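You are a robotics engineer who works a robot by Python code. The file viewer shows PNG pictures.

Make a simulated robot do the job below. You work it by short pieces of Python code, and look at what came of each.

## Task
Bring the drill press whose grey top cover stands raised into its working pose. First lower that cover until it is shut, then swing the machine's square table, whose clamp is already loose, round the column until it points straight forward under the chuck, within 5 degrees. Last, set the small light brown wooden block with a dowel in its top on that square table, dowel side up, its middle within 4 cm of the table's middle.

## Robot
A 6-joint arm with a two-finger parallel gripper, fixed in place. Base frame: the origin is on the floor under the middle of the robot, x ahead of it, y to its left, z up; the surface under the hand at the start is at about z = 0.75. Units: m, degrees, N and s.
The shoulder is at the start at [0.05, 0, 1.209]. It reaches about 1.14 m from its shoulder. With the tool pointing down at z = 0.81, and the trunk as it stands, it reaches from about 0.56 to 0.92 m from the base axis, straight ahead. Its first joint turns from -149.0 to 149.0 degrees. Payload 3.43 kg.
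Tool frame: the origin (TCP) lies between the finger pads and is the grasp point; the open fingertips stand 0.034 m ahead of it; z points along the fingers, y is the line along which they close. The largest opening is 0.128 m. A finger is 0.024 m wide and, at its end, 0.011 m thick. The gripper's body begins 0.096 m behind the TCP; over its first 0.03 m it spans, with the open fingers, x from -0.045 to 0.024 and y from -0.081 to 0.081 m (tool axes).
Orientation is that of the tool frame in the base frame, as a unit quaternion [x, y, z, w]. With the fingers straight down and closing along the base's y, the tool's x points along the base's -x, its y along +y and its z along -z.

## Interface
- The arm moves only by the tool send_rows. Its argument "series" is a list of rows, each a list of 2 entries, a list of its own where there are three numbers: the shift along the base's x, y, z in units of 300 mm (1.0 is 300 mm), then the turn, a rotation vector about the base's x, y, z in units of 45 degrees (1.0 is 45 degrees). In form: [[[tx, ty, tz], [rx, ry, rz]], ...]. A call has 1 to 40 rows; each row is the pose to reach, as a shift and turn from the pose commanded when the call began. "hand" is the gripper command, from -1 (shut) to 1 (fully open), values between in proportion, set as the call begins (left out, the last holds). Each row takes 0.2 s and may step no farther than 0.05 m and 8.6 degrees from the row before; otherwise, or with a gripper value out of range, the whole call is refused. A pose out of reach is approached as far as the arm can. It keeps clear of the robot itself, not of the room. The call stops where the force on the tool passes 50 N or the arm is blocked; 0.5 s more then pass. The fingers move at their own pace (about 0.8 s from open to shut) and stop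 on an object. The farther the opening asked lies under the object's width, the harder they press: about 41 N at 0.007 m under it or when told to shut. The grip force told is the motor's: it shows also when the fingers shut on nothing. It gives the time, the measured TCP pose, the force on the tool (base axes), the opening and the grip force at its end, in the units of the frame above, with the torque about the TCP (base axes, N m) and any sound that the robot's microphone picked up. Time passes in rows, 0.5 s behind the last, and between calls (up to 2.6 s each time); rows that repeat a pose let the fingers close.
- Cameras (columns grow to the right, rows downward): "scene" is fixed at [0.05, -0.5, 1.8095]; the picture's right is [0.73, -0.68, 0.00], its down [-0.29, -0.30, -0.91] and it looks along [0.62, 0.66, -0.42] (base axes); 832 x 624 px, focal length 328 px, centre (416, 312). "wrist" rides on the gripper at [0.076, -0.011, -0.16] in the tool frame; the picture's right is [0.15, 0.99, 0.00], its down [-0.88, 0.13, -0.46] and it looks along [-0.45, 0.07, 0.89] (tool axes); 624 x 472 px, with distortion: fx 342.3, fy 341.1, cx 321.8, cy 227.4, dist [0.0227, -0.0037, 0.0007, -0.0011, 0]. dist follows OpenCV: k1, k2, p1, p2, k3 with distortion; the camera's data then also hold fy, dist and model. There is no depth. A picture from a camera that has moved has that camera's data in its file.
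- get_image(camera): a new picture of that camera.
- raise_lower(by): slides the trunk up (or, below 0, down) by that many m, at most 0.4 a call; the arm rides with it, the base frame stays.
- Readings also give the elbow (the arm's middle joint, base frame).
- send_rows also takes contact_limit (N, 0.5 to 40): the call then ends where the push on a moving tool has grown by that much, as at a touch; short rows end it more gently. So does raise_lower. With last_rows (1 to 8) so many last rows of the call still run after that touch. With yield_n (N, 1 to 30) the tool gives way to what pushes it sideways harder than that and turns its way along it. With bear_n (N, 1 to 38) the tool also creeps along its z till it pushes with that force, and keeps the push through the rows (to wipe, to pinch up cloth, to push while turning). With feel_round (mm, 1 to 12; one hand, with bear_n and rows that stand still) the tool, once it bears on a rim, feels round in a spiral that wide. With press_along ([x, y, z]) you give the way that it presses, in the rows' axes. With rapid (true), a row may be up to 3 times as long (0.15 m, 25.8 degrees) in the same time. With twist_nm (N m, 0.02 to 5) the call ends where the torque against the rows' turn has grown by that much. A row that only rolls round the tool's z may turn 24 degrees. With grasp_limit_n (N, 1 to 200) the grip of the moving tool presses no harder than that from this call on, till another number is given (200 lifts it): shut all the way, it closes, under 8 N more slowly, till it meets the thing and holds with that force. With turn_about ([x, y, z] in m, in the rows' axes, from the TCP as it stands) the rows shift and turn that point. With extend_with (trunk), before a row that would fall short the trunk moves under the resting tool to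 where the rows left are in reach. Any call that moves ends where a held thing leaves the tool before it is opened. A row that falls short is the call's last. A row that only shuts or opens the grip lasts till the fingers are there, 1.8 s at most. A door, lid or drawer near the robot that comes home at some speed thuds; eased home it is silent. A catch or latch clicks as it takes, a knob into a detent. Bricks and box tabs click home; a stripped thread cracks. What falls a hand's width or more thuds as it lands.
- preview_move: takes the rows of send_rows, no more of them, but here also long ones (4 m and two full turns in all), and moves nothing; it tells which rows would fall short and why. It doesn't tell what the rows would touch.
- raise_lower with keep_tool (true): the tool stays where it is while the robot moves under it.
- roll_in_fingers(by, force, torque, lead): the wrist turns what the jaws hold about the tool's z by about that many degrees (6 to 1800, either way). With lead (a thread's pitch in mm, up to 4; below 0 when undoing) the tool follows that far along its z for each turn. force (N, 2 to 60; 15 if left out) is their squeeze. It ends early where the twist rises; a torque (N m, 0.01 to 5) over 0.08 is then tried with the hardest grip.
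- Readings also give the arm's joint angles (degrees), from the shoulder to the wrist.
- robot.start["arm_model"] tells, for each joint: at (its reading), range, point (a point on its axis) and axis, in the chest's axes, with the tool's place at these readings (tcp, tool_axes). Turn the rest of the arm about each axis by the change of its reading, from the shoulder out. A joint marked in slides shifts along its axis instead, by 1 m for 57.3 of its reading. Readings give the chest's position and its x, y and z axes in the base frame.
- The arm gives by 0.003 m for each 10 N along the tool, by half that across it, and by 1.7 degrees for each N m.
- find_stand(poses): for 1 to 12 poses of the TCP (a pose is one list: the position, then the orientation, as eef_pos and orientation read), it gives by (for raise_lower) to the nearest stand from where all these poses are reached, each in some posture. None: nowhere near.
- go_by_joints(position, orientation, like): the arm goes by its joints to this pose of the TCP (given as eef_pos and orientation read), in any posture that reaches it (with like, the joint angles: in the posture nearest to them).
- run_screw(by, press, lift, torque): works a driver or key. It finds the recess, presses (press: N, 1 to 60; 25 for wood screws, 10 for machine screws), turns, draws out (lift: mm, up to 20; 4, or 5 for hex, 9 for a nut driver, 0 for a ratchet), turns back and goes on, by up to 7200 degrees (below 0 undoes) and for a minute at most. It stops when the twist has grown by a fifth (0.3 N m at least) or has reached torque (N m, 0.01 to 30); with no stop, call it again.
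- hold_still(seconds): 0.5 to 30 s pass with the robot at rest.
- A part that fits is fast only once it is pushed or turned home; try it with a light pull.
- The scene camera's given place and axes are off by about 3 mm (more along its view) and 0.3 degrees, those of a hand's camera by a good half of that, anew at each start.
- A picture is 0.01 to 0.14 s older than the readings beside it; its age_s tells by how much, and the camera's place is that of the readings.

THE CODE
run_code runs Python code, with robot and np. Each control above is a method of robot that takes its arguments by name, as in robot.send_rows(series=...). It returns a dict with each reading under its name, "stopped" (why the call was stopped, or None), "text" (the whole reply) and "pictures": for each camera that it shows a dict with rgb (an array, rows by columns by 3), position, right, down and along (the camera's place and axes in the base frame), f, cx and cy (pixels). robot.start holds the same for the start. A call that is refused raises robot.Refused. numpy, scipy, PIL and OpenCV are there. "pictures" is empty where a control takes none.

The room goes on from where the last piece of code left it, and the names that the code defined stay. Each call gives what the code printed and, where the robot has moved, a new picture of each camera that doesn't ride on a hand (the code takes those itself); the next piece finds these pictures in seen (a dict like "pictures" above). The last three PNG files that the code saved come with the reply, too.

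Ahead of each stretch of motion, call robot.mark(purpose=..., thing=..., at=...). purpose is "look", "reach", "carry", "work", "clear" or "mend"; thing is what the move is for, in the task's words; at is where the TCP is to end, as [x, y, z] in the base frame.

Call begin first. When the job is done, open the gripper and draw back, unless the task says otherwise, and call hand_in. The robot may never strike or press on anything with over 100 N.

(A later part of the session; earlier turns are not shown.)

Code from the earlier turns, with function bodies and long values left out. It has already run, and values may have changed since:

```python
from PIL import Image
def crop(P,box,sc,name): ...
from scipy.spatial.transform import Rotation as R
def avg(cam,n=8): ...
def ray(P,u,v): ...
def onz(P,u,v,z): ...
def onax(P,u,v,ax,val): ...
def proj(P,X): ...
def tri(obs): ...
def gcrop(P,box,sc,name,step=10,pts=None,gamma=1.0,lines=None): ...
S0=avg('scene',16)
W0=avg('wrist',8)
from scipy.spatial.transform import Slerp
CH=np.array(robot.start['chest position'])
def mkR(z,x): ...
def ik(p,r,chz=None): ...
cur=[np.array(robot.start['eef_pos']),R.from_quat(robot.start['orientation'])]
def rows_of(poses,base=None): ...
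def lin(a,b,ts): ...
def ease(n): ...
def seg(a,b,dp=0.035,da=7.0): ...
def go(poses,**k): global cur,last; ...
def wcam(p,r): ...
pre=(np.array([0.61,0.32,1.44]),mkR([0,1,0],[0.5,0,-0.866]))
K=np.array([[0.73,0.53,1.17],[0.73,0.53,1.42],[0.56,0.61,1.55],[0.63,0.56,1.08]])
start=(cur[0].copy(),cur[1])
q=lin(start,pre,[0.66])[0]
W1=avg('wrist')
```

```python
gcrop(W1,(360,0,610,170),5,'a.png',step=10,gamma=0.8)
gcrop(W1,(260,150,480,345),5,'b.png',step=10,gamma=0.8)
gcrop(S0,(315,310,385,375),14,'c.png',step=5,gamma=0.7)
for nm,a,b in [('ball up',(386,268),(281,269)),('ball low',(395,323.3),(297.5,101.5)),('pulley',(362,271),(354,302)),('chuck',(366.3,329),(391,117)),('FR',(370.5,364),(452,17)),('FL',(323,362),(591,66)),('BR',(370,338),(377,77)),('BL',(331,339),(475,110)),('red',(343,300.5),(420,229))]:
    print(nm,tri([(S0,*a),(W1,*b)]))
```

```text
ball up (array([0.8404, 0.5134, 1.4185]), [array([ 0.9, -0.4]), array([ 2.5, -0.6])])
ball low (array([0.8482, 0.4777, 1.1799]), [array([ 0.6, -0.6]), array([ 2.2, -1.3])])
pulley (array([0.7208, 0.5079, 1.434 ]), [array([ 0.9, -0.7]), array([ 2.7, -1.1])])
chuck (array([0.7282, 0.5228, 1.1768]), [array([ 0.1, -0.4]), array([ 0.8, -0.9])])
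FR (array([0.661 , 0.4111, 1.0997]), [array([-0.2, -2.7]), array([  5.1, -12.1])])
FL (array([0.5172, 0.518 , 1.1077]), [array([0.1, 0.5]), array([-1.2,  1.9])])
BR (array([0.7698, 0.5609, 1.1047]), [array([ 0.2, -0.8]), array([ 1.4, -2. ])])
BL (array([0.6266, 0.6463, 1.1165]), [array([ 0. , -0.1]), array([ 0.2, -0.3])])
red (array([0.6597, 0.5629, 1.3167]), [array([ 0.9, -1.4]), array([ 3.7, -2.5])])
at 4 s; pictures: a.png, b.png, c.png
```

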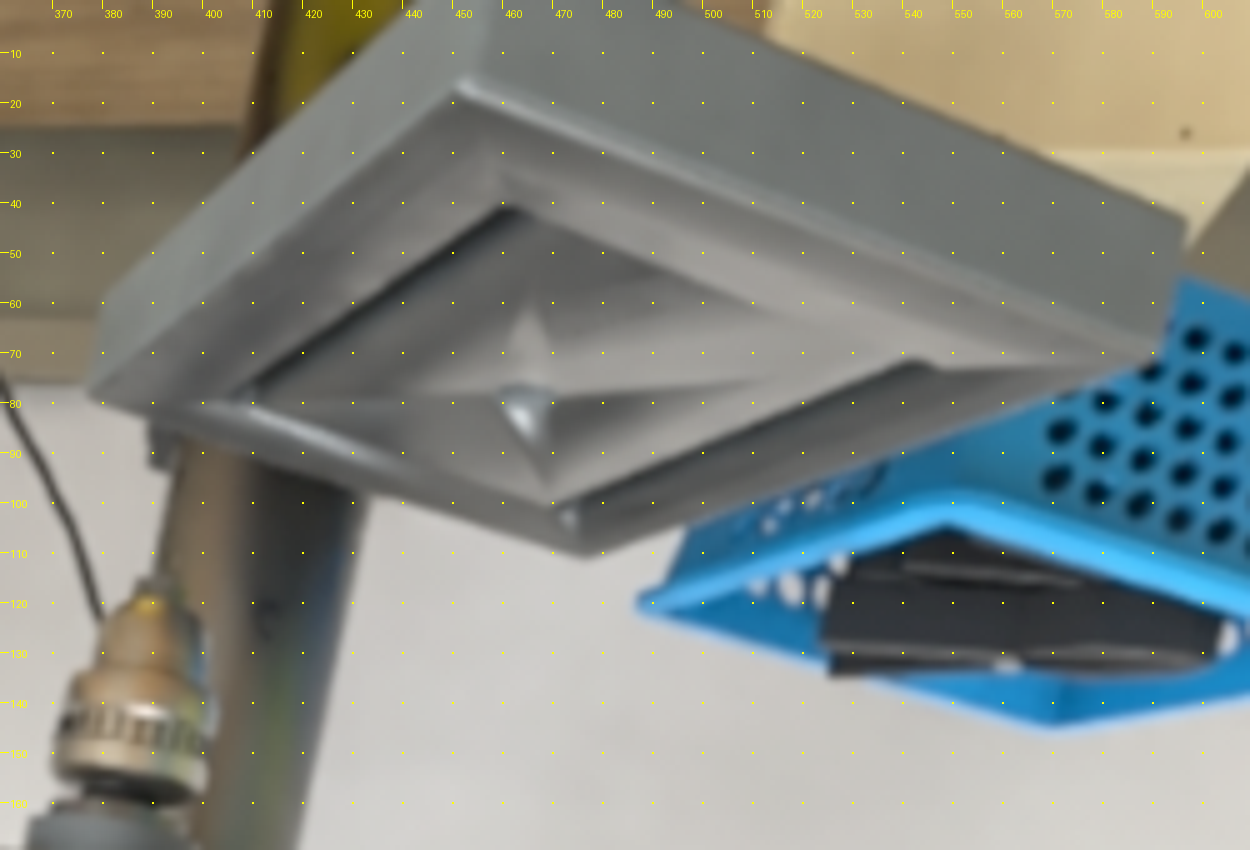

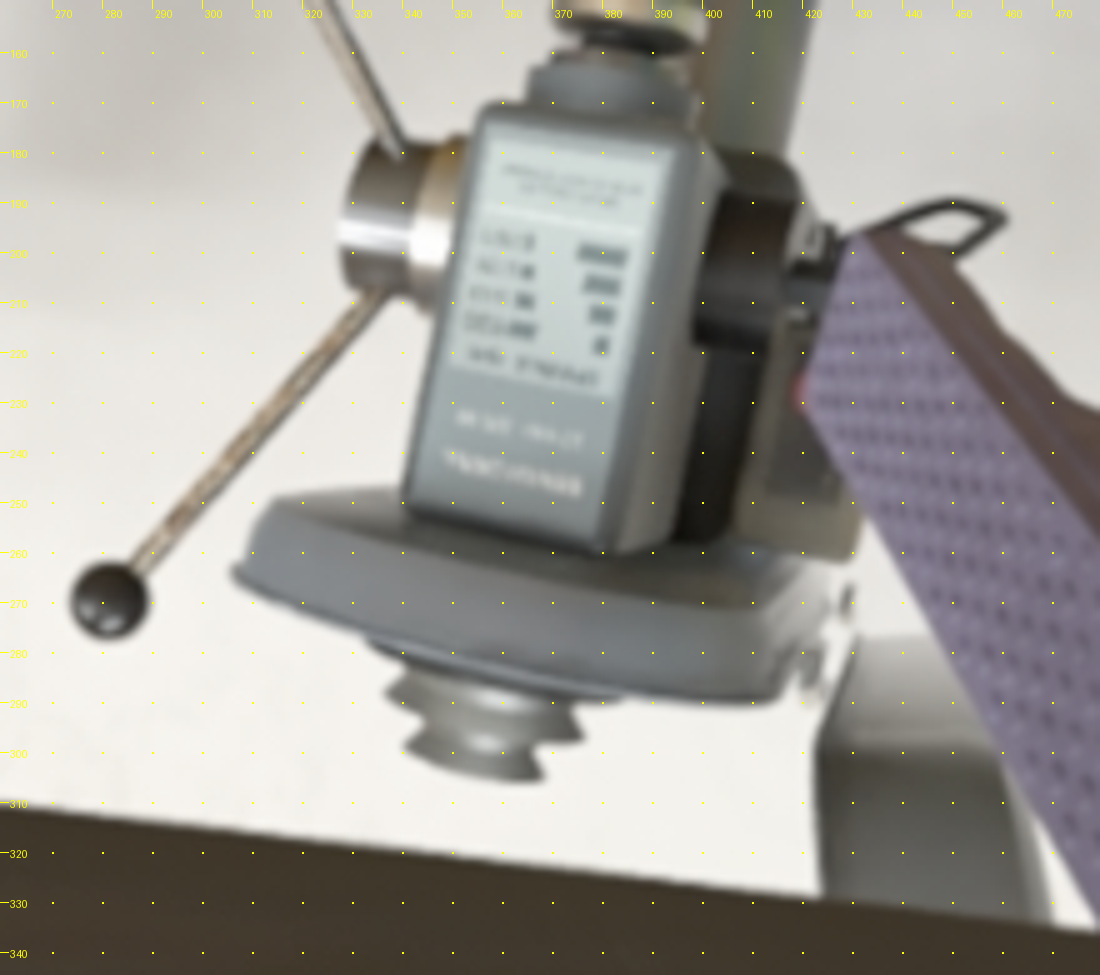

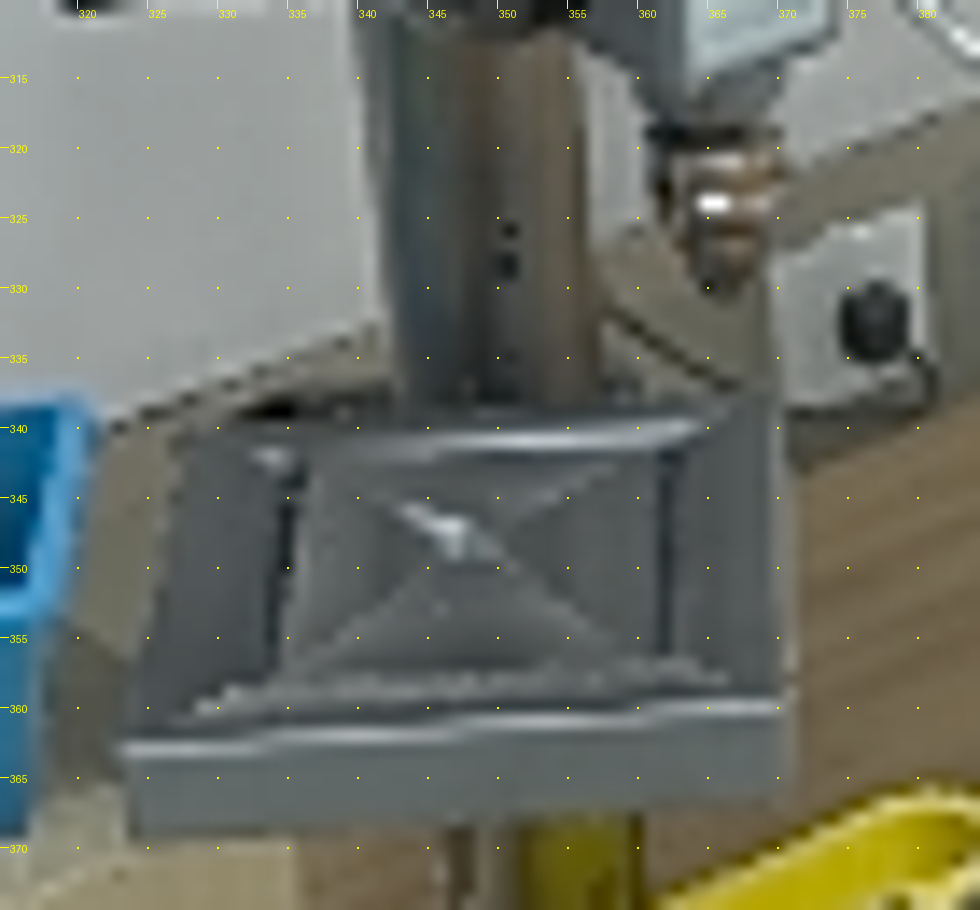

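```python
T={}
for nm,a,b in [('FR',(371,359.7),(451.5,16.5)),('FL',(322.7,363),(592,70)),('BR',(369.5,337.8),(376.5,78.5)),('BL',(327.5,340.5),(476.5,111.5)),('FLb',(323.7,369),(597,43)),('mid',(347,349),(464,79)),('labBR',(372.5,311.5),(357,174)),('labBL',(363.7,315),(394,179.5)),('cable',(319.5,309.7),(460,193))]:
    T[nm],e=tri([(S0,*a),(W1,*b)]);print(nm,T[nm],e)
def az(v): return np.degrees(np.arctan2(v[1],v[0]))
print(az(T['FR']-T['FL']),az(T['BR']-T['BL']),az(T['BR']-T['FR'])-90,az(T['BL']-T['FL'])-90)
# column
def vtri(obs):
    A=[];b=[]
    for P,u,v,s in obs:
        o,d=ray(P,u,v);n=np.array([-d[1],d[0]]);n/=np.linalg.norm(n);A.append([*n,-s]);b.append(n@o[:2])
    x=np.linalg.lstsq(np.array(A),np.array(b),rcond=None)[0];return x,np.array(A)@x-b
print('col',vtri([(S0,340.7,320,-1),(S0,356.3,320,1),(W1,393.5,100,1),(W1,428.5,120,-1),(W1,421,160,-1)]))
print('chuck',vtri([(S0,361,323,-1),(S0,370.3,323,1),(W1,370.5,147,1),(W1,401.5,150,-1)]))
for y in (0.43,0.45,0.47,0.5): print(y,onax(S0,339,261,1,y),onax(S0,327,267,1,y),onax(W1,423,320,1,y),onax(W1,465,320,1,y),onax(W1,415,289,1,y),onax(W1,306,264,1,y),onax(S0,372,284,1,y))
```

```text
FR [0.6632 0.4086 1.1099] [array([-0.1, -0.6]), array([ 1. , -2.5])]
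FL [0.5147 0.5158 1.1095] [array([-0. , -0.4]), array([ 0.9, -1.4])]
BR [0.7713 0.5663 1.1038] [array([ 0.3, -1. ]), array([ 1.8, -2.5])]
BL [0.6221 0.6689 1.1066] [array([ 0.2, -1.1]), array([ 2. , -2.7])]
FLb [0.5159 0.5175 1.0796] [array([-0. , -0.2]), array([ 0.4, -0.6])]
mid [0.646  0.5524 1.105 ] [array([ 0.1, -1.2]), array([ 2.1, -3.4])]
labBR [0.7483 0.4947 1.2627] [array([ 0.8, -1. ]), array([ 3.2, -2.1])]
labBL [0.6985 0.4868 1.2647] [array([ 0.5, -0.8]), array([ 2.2, -1.7])]
cable [0.6205 0.7019 1.241 ] [array([ 0.3, -0.7]), array([ 1.5, -1.3])]
-35.835980505934664 -34.523541649933385 -34.44285056009188 -35.07101484787318
col (array([0.729 , 0.6613, 0.0335]), array([-0.0003,  0.0004, -0.0004,  0.001 , -0.0006]))
chuck (array([0.7272, 0.5239, 0.02  ]), array([ 0.001 , -0.0012,  0.0012, -0.001 ]))
0.43 [0.5795 0.43   1.5139] [0.5345 0.43   1.503 ] [0.6307 0.43   1.4158] [0.592 0.43  1.404] [0.6449 0.43   1.3863] [0.7724 0.43   1.3898] [0.7043 0.43   1.4037]
0.45 [0.5909 0.45   1.5076] [0.545  0.45   1.4964] [0.6313 0.45   1.4205] [0.5905 0.45   1.4081] [0.6462 0.45   1.3894] [0.7805 0.45   1.3931] [0.7184 0.45   1.395 ]
0.47 [0.6023 0.47   1.5012] [0.5554 0.47   1.4898] [0.6319 0.47   1.4252] [0.589  0.47   1.4121] [0.6476 0.47   1.3926] [0.7886 0.47   1.3964] [0.7324 0.47   1.3863]
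0.5 [0.6193 0.5    1.4917] [0.571  0.5    1.4799] [0.6328 0.5    1.4322] [0.5868 0.5    1.4182] [0.6496 0.5    1.3972] [0.8008 0.5    1.4013] [0.7535 0.5    1.3732]
at 4 s; pictures: none, as the robot has not moved
```

```python
def U(th): t=np.radians(th); return np.array([np.cos(t),0,np.sin(t)])
def N(th): t=np.radians(th); return np.array([-np.sin(t),0,np.cos(t)])
q=(np.array([0.597,0.335,1.452]),mkR([0,1,0],-U(114)))
robot.mark(purpose='reach',thing='grey top cover of the drill press',at=list(map(float,q[0])))
go(seg(cur,q))
W2=avg('wrist'); S2=avg('scene',16)
gcrop(W2,(0,0,624,472),2,'w.png',step=50)
gcrop(S2,(275,225,430,340),7,'a.png',gamma=0.8)
```

```text
time: 5.7
eef_pos: [0.598, 0.334, 1.452]
orientation: [0.594, -0.386, -0.384, -0.593]
ft_force: [-0.5, 0.7, -0.1]
wrist_torque: [-0.03, 0.01, 0.0]
finger_gap: 0.128
grip_force: 0.1
joint angles: [-9.2, 113.7, 0.0, 4.9, 86.1, -81.5, -90.1]
elbow: [0.5075, 0.0733, 1.4134]
joints allow a turn about the tool's z of: [260.0, -80.0]
trunk travel left (down, up): [-0.684, 0.026]
chest position: [0.0004, -0.0011, 1.2085]
chest axes: [[1.0, 0.0, 0.0001], [0.0, 1.0, 0.0], [-0.0001, 0.0, 1.0]]
at 6 s; pictures: scene, w.png, a.png
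```

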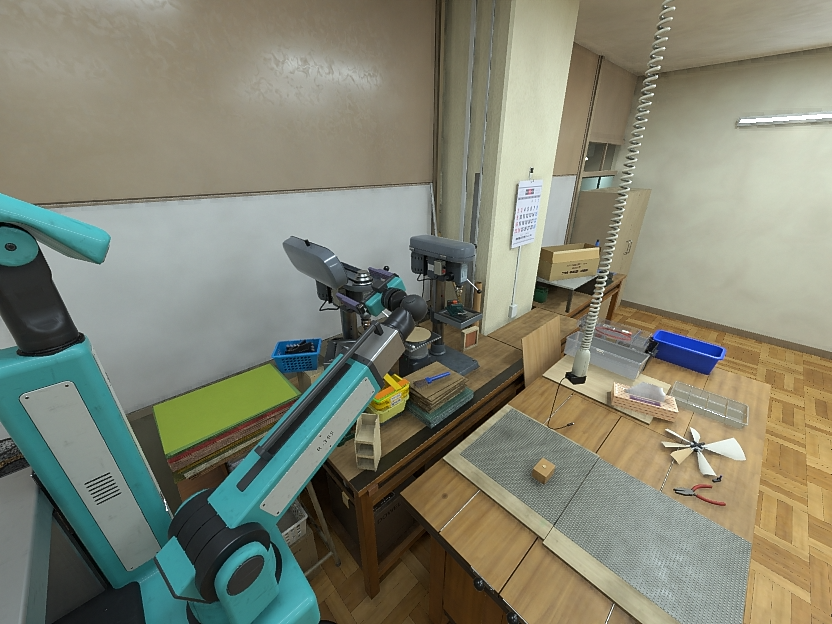

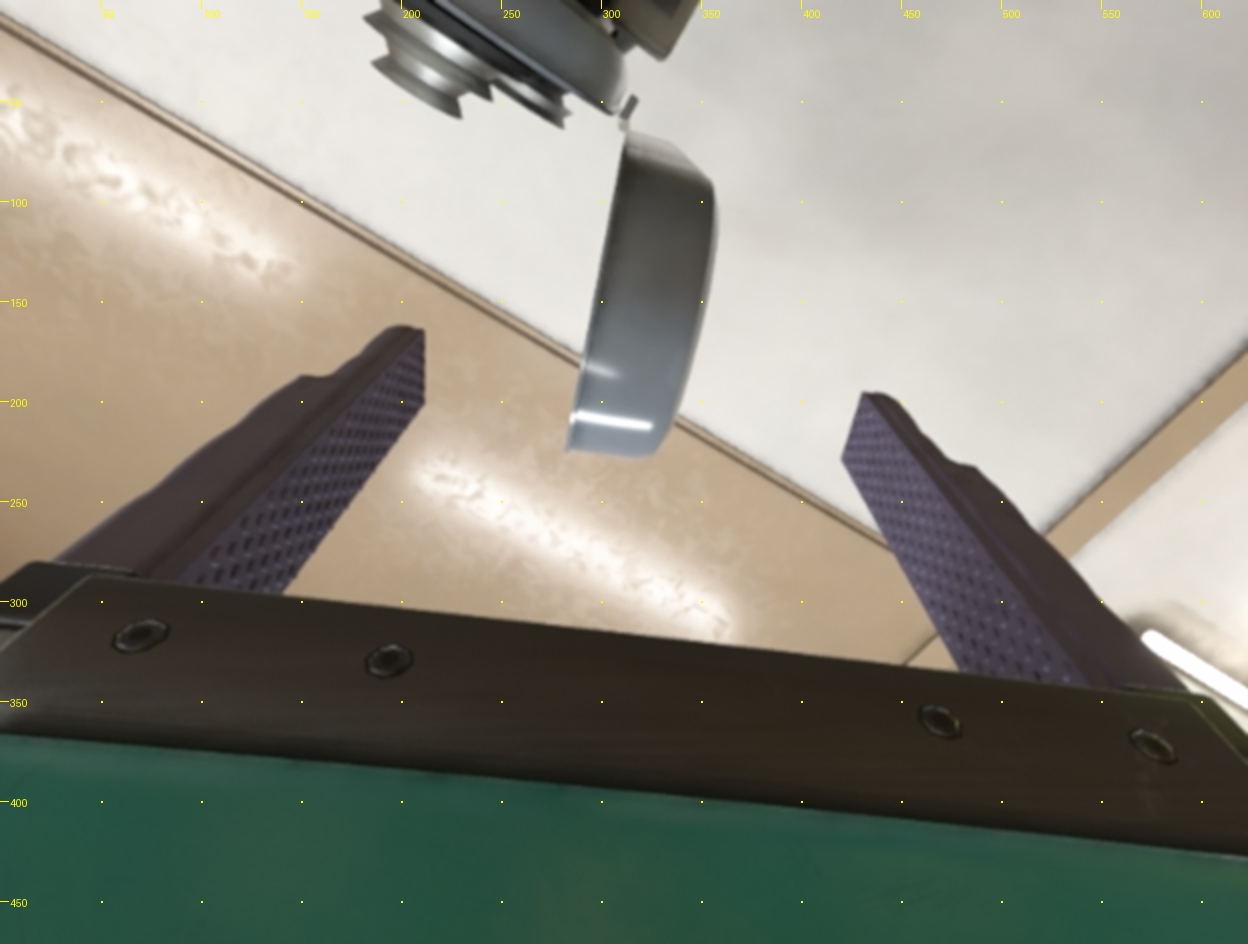

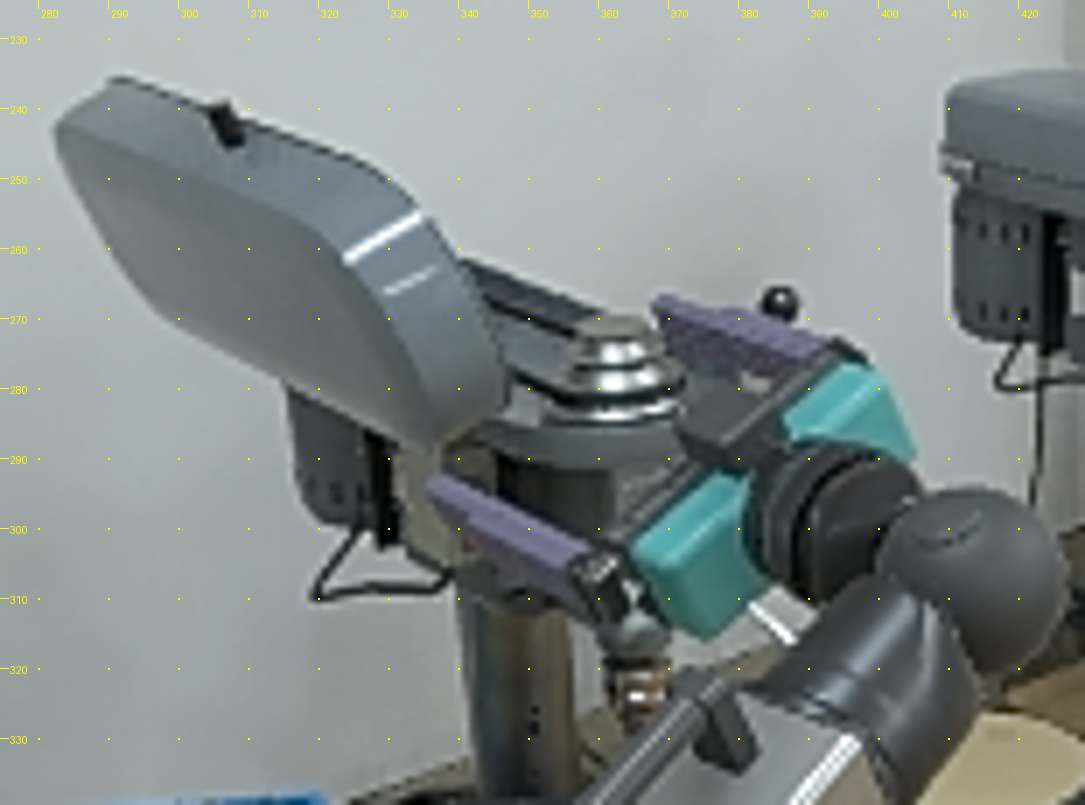

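```python
gcrop(W2,(170,0,390,240),5,'w.png',step=10)
print('pulley top',tri([(S0,362,271),(W1,354,302),(W2,207.5,44.5)]), tri([(W1,354,302),(W2,207.5,44.5)]))
# finger tips check of the scene camera
M=cur[1].as_matrix();p=np.array(last['eef_pos'])
tips=np.array([p+M@[0,s*0.0695,0.034] for s in(1,-1)]);print(proj(S2,tips))
tips=np.array([p+M@[a*0.012,s*0.064,0.034] for s in(1,-1) for a in (1,-1)]);print(proj(W2,tips))
def curve_tri(Pa,uv,Pb,poly):
    o,d=ray(Pa,*uv); ts=np.linspace(0.9,1.7,1601); X=o+ts[:,None]*d; q=proj(Pb,X)
    poly=np.array(poly,float); pp=np.concatenate([np.linspace(poly[i],poly[i+1],100) for i in range(len(poly)-1)])
    D=np.linalg.norm(q[:,None]-pp[None],axis=2).min(1); i=D.argmin(); return X[i],round(D[i],1),q[i].round()
rim=[(312,66),(304,110),(294,160),(282,224)]
for uv in [(329,249),(334.7,254.7),(339.7,261),(343.5,267.5),(346.3,274),(347.3,280)]:
    print(uv,curve_tri(S0,uv,W2,rim))
top=[(355,92),(357.5,115),(352,155),(342,195),(331,221)]
for uv in [(318,256),(323.5,262),(329,269),(333,277),(335,284)]:
    print(uv,curve_tri(S0,uv,W2,top))
```

```text
pulley top (array([0.7212, 0.5073, 1.4347]), [array([ 1. , -0.9]), array([ 2.2, -0.6]), array([ 2.1, -0.8])]) (array([0.7241, 0.5108, 1.4369]), [array([ 0.6, -0. ]), array([-1. , -0.3])])
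[[339.7535 295.3767]
 [371.3883 269.9   ]]
[[431.0883 188.5838]
 [419.9076 224.2232]
 [213.1218 157.4255]
 [212.9959 196.2714]]
(329, 249) (array([0.5906, 0.5084, 1.5375]), np.float64(0.1), array([284., 212.]))
(334.7, 254.7) (array([0.5957, 0.4829, 1.5217]), np.float64(0.2), array([285., 207.]))
(339.7, 261) (array([0.6026, 0.4659, 1.502 ]), np.float64(0.1), array([288., 194.]))
(343.5, 267.5) (array([0.6109, 0.4594, 1.4789]), np.float64(0.1), array([292., 171.]))
(346.3, 274) (array([0.6199, 0.4602, 1.4534]), np.float64(0.1), array([298., 140.]))
(347.3, 280) (array([0.6303, 0.4746, 1.4254]), np.float64(0.1), array([306., 100.]))
(318, 256) (array([0.5458, 0.5051, 1.5221]), np.float64(3.5), array([328., 222.]))
(323.5, 262) (array([0.551 , 0.4818, 1.5053]), np.float64(0.1), array([333., 217.]))
(329, 269) (array([0.5592, 0.4652, 1.4832]), np.float64(0.1), array([339., 202.]))
(333, 277) (array([0.5698, 0.4637, 1.4532]), np.float64(0.1), array([348., 170.]))
(335, 284) (array([0.5826, 0.4787, 1.421 ]), np.float64(0.2), array([356., 127.]))
at 6 s; pictures: w.png
```

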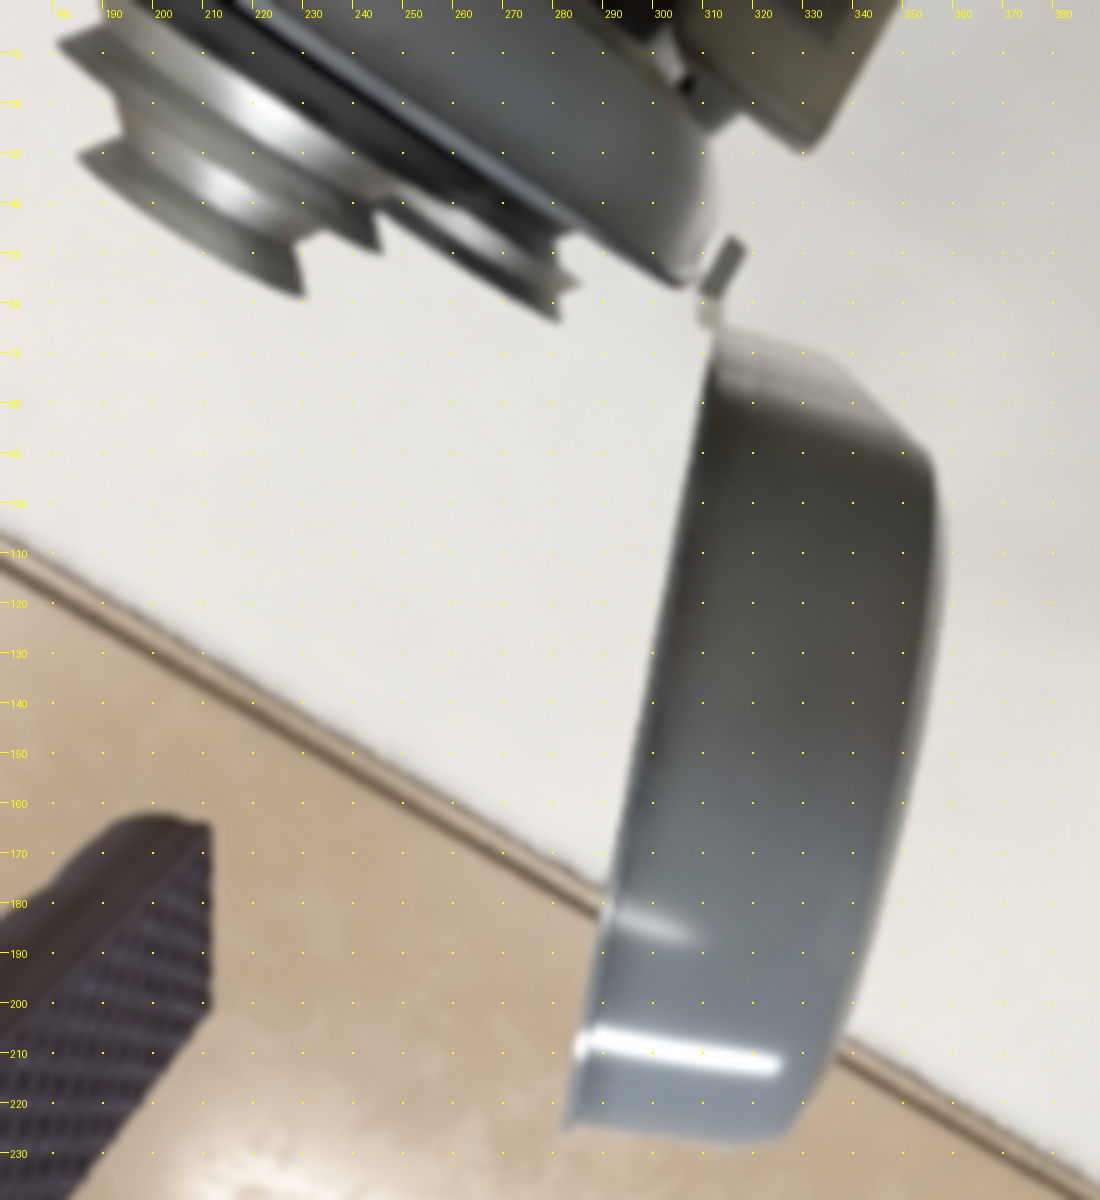

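```python
gcrop(S0,(445,355,510,415),14,'a.png',step=5,pts=proj(S0,np.array([start[0]+start[1].as_matrix()@[a*0.012,s*b,0.034] for s in(1,-1) for a in (1,-1) for b in (0.064,0.075)])))
p2=np.array(last['eef_pos']); r2=R.from_quat(last['orientation'])
gcrop(S2,(325,255,400,315),14,'b.png',step=5,pts=proj(S2,np.array([p2+r2.as_matrix()@[a*0.012,s*b,0.034] for s in(1,-1) for a in (1,-1) for b in (0.064,0.075)])))
gcrop(W2,(160,140,480,260),4,'c.png',step=10,pts=proj(W2,np.array([p2+r2.as_matrix()@[a*0.012,s*b,0.034] for s in(1,-1) for a in (1,-1) for b in (0.064,0.075)])))
for y in (0.55,0.6,0.7): print(onax(W2,311.5,62,1,y))
print(W2['position'])
```

```text
[0.6418 0.55   1.4014]
[0.6423 0.6    1.403 ]
[0.6433 0.7    1.4063]
[0.6379 0.1761 1.3892]
at 6 s; pictures: a.png, b.png, c.png
```

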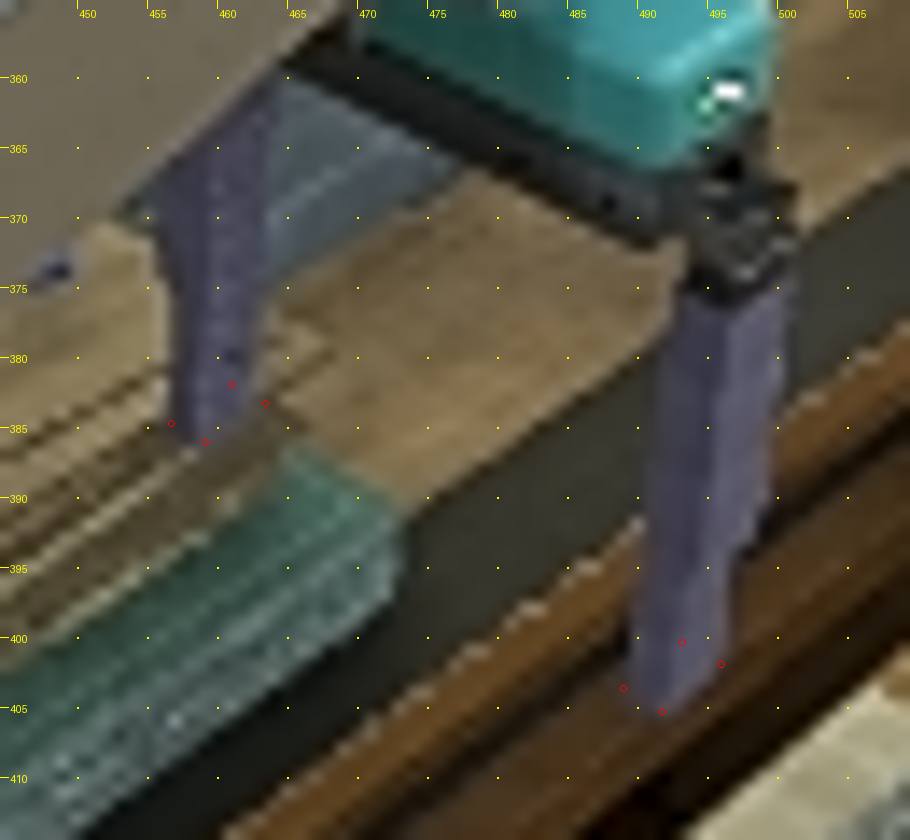

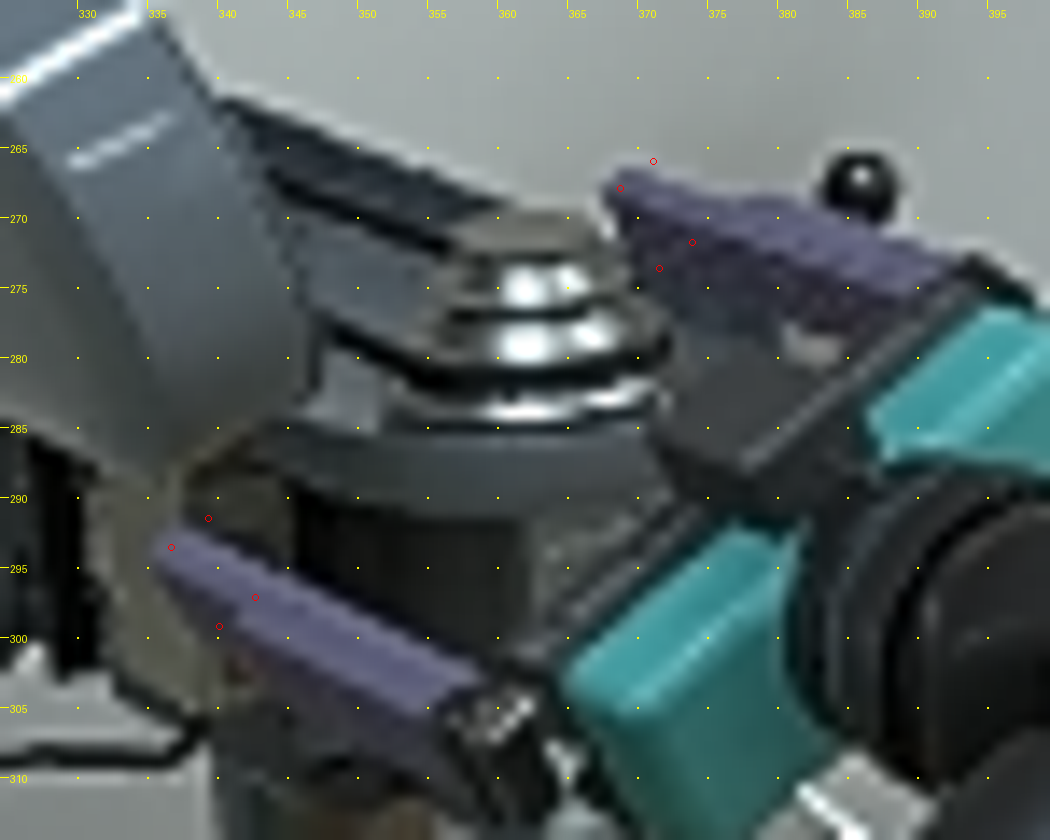

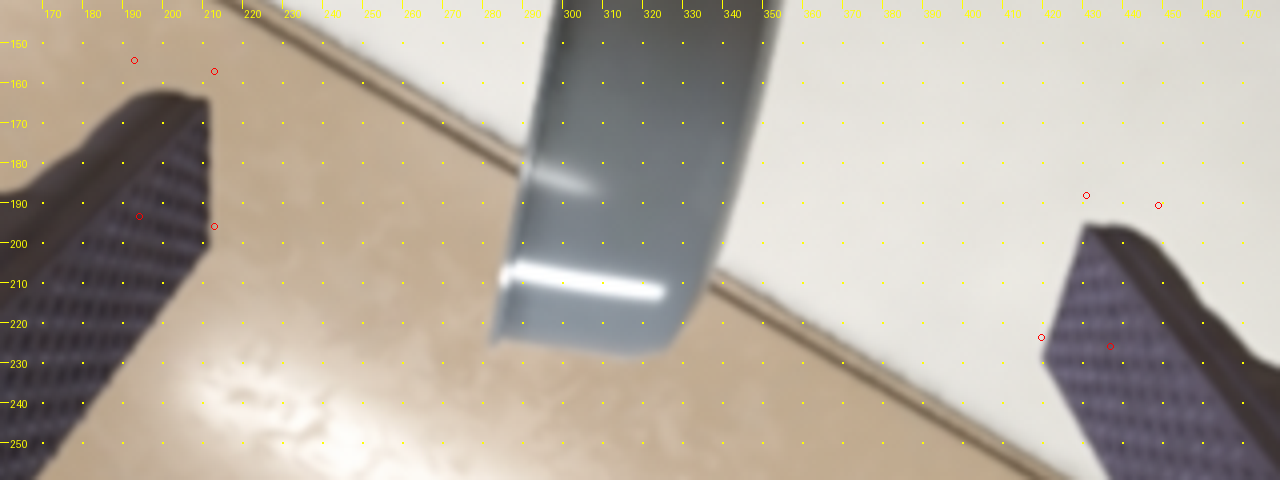

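```python
from scipy.optimize import least_squares
def corr(P,d):
    Q=dict(P); B=np.stack([P['right'],P['down'],P['along']],1); B2=B@R.from_rotvec(d[3:6]).as_matrix()
    Q['position']=np.array(P['position'])+B@d[:3]; Q['right'],Q['down'],Q['along']=B2.T; return Q
pts=[[(S0,459.5,454),(W0,355,118)],[(S0,442.3,457.7),(W0,387,76)],[(S0,545.3,476.5),(W0,136.5,171)],[(S0,532.7,468.3),(W0,173,176.3)],
[(S0,386,268),(W1,281.3,269.5)],[(S0,395,323.3),(W1,297.5,101.5)],[(S0,362,271),(W1,354,302),(W2,207.5,44.5)],[(S0,366.3,329.5),(W1,391,116)],
[(S0,371,359.7),(W1,451.5,16.5)],[(S0,322.7,363),(W1,592,70)],[(S0,369.5,337.8),(W1,376.5,78.5)],[(S0,327.5,340.5),(W1,476.5,111.5)],[(S0,323.7,369),(W1,597,43)],
[(S0,372.5,311.5),(W1,357,174)],[(S0,363.7,315),(W1,394,179.5)],[(S0,319.5,309.7),(W1,460,193)],[(W1,356.3,292.5),(W2,213.3,29)]]
M2=r2.as_matrix();M0=start[1].as_matrix()
known=[(W2,p2+M2@[0,0.064,0.034],425.3,212.3),(W2,p2+M2@[0,-0.064,0.034],211.8,182.7),(S0,start[0]+M0@[0.012,0.064,0.034],458.7,386.3),(S0,start[0]+M0@[0.012,-0.074,0.034],491.3,405.5),(S2,p2+M2@[-0.012,0.0695,0.034],336.5,293),(S2,p2+M2@[-0.012,-0.0695,0.034],368.6,267.2)]
X0=np.array([tri(o)[0] for o in pts])
def C(P,x=None):
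    x=cal if x is None else x
    return corr(P,x[6:12] if 'dist' in P else x[:6])
sig=np.r_[.003,.003,.005,[np.radians(.3)]*3,.002,.002,.003,[np.radians(.18)]*3]
def res(x):
    r=[x[:12]/sig]
    for o,X in zip(pts,x[12:].reshape(-1,3)):
        for P,u,v in o: r.append((proj(C(P,x),X)[0]-[u,v])/(0.8 if 'dist' in P else 0.45))
    for P,X,u,v in known: r.append((proj(C(P,x),X)[0]-[u,v])/(1.2 if 'dist' in P else 0.5))
    return np.concatenate(r)
sol=least_squares(res,np.r_[np.zeros(12),X0.ravel()],x_scale=0.003)
cal=sol.x[:12];print(cal/sig,sol.cost,len(sol.fun)-len(sol.x));print(sol.x[12:].reshape(-1,3))
for uv in [(329,249),(334.7,254.7),(339.7,261),(343.5,267.5),(346.3,274),(347.3,280)]:
    print(uv,curve_tri(C(S0),uv,C(W2),rim))
for uv in [(318,256),(323.5,262),(329,269),(333,277),(335,284)]:
    print(uv,curve_tri(C(S0),uv,C(W2),top))
for y in (0.55,0.6,0.7): print('hinge',onax(C(W2),311.5,62,1,y))
s,w1,w2=C(S0),C(W1),C(W2)
print('col',vtri([(s,340.7,320,-1),(s,356.3,320,1),(w1,393.5,100,1),(w1,428.5,120,-1),(w1,421,160,-1)]))
print('chuck',vtri([(s,360.7,323,-1),(s,370.6,323,1),(w1,370.5,147,1),(w1,401.5,150,-1)]))
print('p1',vtri([(w1,340,298.5,1),(w1,368.5,305.5,-1),(w2,184.5,30.5,1),(w2,231,59,-1),(s,356.7,271,-1),(s,367.5,271,1)]))
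print('p2',vtri([(w1,336,288,1),(w1,377,297,-1),(w2,180.5,8,1),(w2,246,50,-1),(s,354.7,276,-1),(s,370,276,1)]), onax(w2,213.3,29,1,0.522))
print('tray front',onz(s,372,283.5,1.403),onz(s,362,285.3,1.403),onz(s,378,281,1.403),onz(s,380.5,278,1.403))
print('big pulley', onax(s,352.5,283,1,0.55),onax(s,373,281,1,0.5))
```

```text
[ 0.2297  0.4044  0.7007  0.3502  0.5152  0.7896  0.1943 -1.4849  0.1471
  0.1799  0.1846  0.3061] 10.115563117383404 31
[[ 0.8242  0.0725  0.7562]
 [ 0.7626  0.1061  0.7564]
 [ 0.9336 -0.224   0.8026]
 [ 0.9356 -0.1753  0.7992]
 [ 0.8435  0.5139  1.4174]
 [ 0.8498  0.476   1.1793]
 [ 0.723   0.5071  1.4331]
 [ 0.7279  0.5165  1.1761]
 [ 0.6625  0.4002  1.1146]
 [ 0.5167  0.5092  1.1117]
 [ 0.7702  0.5577  1.1079]
 [ 0.6238  0.6618  1.1098]
 [ 0.5178  0.51    1.0821]
 [ 0.7507  0.4927  1.2625]
 [ 0.7001  0.4838  1.2644]
 [ 0.6225  0.6968  1.2414]
 [ 0.7251  0.5141  1.421 ]]
(329, 249) (array([0.5891, 0.4939, 1.5417]), np.float64(0.4), array([282., 224.]))
(334.7, 254.7) (array([0.5942, 0.469 , 1.5259]), np.float64(0.2), array([282., 221.]))
(339.7, 261) (array([0.6008, 0.4522, 1.5064]), np.float64(0.2), array([285., 209.]))
(343.5, 267.5) (array([0.6088, 0.4455, 1.4837]), np.float64(0.2), array([289., 186.]))
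(346.3, 274) (array([0.6182, 0.4473, 1.4583]), np.float64(0.2), array([295., 154.]))
(347.3, 280) (array([0.6276, 0.4602, 1.4312]), np.float64(0.2), array([303., 115.]))
(318, 256) (array([0.5512, 0.5037, 1.5228]), np.float64(9.0), array([322., 224.]))
(323.5, 262) (array([0.5546, 0.477 , 1.5071]), np.float64(3.0), array([328., 222.]))
(329, 269) (array([0.5609, 0.4571, 1.4862]), np.float64(0.2), array([335., 211.]))
(333, 277) (array([0.5701, 0.4533, 1.4573]), np.float64(0.2), array([345., 181.]))
(335, 284) (array([0.5812, 0.4655, 1.4265]), np.float64(0.1), array([354., 140.]))
hinge [0.6426 0.55   1.3987]
hinge [0.643  0.6    1.4003]
hinge [0.644  0.7    1.4034]
col (array([0.7261, 0.6455, 0.0327]), array([-0.0006,  0.0007, -0.0007,  0.001 , -0.0005]))
chuck (array([0.7242, 0.5106, 0.0202]), array([ 0.0003, -0.0004,  0.0004, -0.0003]))
p1 (array([0.7228, 0.5066, 0.0199]), array([ 0.0007,  0.0013, -0.001 , -0.0011, -0.0001,  0.0003]))
p2 (array([0.723 , 0.5076, 0.0282]), array([ 0.0006,  0.0009, -0.0012, -0.0006, -0.0004,  0.0006])) [0.7271 0.522  1.4217]
tray front [0.7145 0.4359 1.403 ] [0.677  0.4453 1.403 ] [0.7473 0.4428 1.403 ] [0.7755 0.4639 1.403 ]
big pulley [0.7034 0.55   1.3785] [0.7654 0.5    1.3843]
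at 6 s; pictures: none, as the robot has not moved
```

```python
H=np.array([0.643,0,1.399])
def cov(th,y=0.438,u=0.10,n=0.026): return (H+U(th)*u+N(th)*n+[0,y,0],mkR([0,1,0],-U(th)))
def gp(g): return 2*g/0.128-1
q=cov(110);print(q[0])
for th in (110,90,60,30,10,0): print(ik(*cov(th)))
robot.mark(purpose='reach',thing='grey top cover of the drill press',at=list(map(float,q[0])))
go(seg(cur,q,dp=0.022),hand=gp(0.072))
W3=avg('wrist'); S3=avg('scene',16)
gcrop(W3,(0,0,624,472),2,'w.png',step=50)
gcrop(S3,(275,225,430,340),7,'a.png',gamma=0.8)
```

```text
[0.5844 0.438  1.4841]
[-19.882 115.889   0.631  81.027 -72.185 -82.702]
[-18.819 115.887   0.665  81.537 -73.129 -62.855]
[-17.297 114.07    0.711  82.762 -74.248 -34.928]
[-16.164 110.766   0.742  84.132 -74.912  -8.456]
[-15.709 108.126   0.75   84.999 -75.089   8.781]
[-15.579 106.757   0.751  85.404 -75.099  17.359]
time: 7.3
eef_pos: [0.5849, 0.439, 1.4846]
orientation: [0.58, -0.406, -0.405, -0.579]
ft_force: [-0.4, -0.3, 0.3]
wrist_torque: [0.02, -0.04, 0.0]
finger_gap: 0.0719
grip_force: 0.0
joint angles: [-19.8, 115.8, 0.0, 6.4, 81.0, -72.4, -82.9]
elbow: [0.5023, 0.163, 1.4407]
joints allow a turn about the tool's z of: [250.0, -90.0]
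trunk travel left (down, up): [-0.684, 0.026]
chest position: [0.0004, -0.001, 1.2085]
chest axes: [[1.0, 0.0, 0.0001], [0.0, 1.0, -0.0001], [-0.0001, 0.0001, 1.0]]
at 7 s; pictures: scene, w.png, a.png
```

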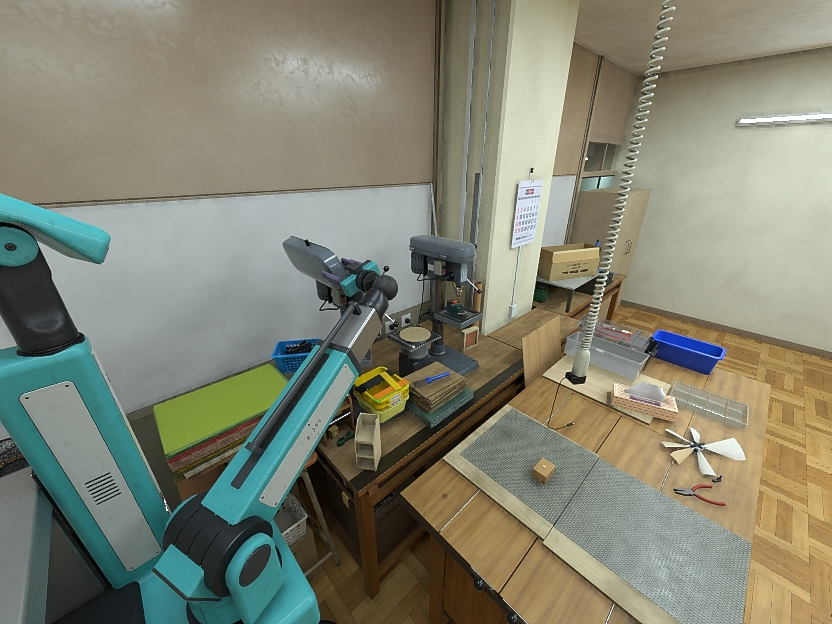

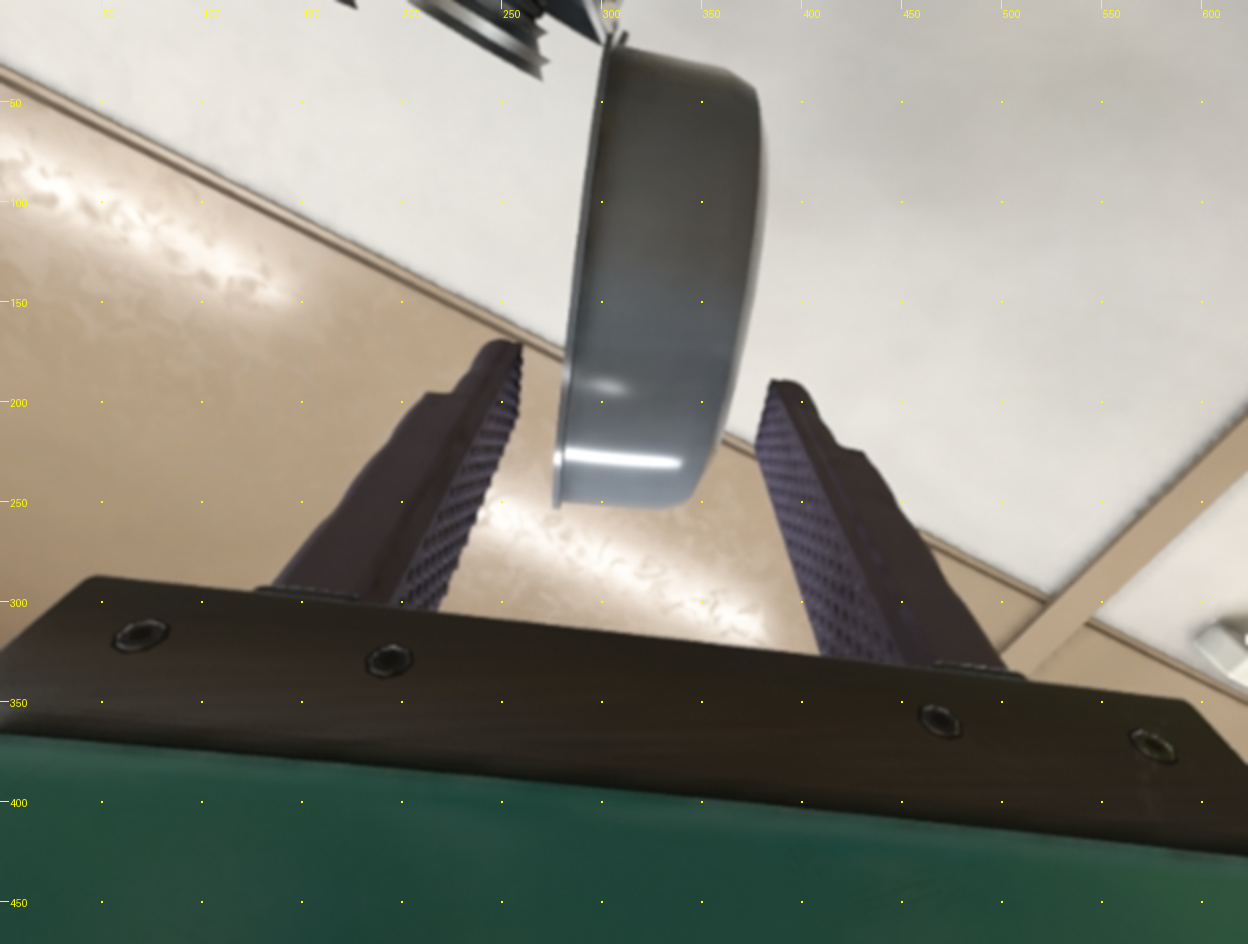

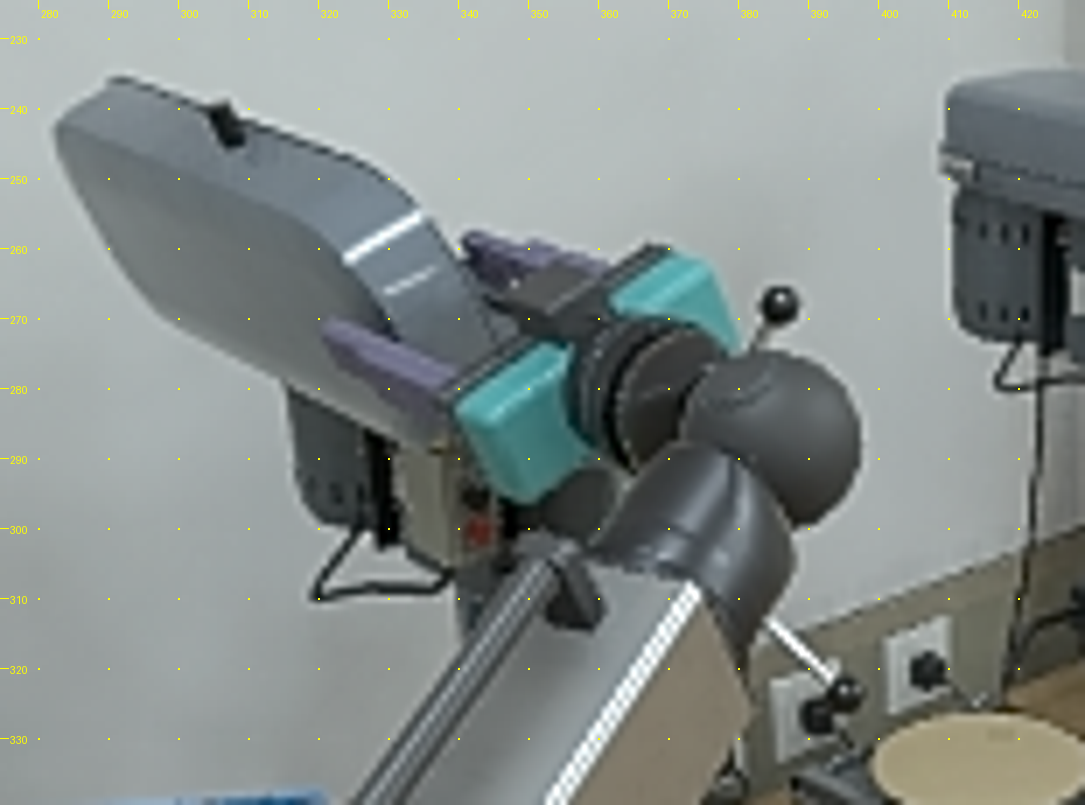

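```python
ths=110+(24-110)*ease(16)
poses=[cov(110,y=0.439)]+[cov(t,y=0.439) for t in ths]
robot.mark(purpose='work',thing='grey top cover of the drill press',at=list(map(float,poses[-1][0])))
go(poses,hand=gp(0.055))
W4=avg('wrist'); S4=avg('scene',16)
gcrop(W4,(0,0,624,472),2,'w.png',step=50)
gcrop(S4,(275,225,430,340),7,'a.png',gamma=0.8)
```

```text
time: 11.5
eef_pos: [0.7252, 0.4396, 1.4616]
orientation: [-0.144, 0.694, 0.69, 0.145]
ft_force: [0.4, -0.8, -5.1]
wrist_torque: [-0.08, 0.08, -0.01]
finger_gap: 0.0556
grip_force: 2.5
joint angles: [-16.0, 109.9, 0.0, 13.0, 84.2, -75.0, -2.9]
elbow: [0.6323, 0.1693, 1.4258]
joints allow a turn about the tool's z of: [170.0, -170.0]
trunk travel left (down, up): [-0.684, 0.026]
chest position: [0.0009, -0.001, 1.2085]
chest axes: [[1.0, 0.0, -0.0004], [0.0, 1.0, -0.0001], [0.0004, 0.0001, 1.0]]
at 12 s; pictures: scene, w.png, a.png
```

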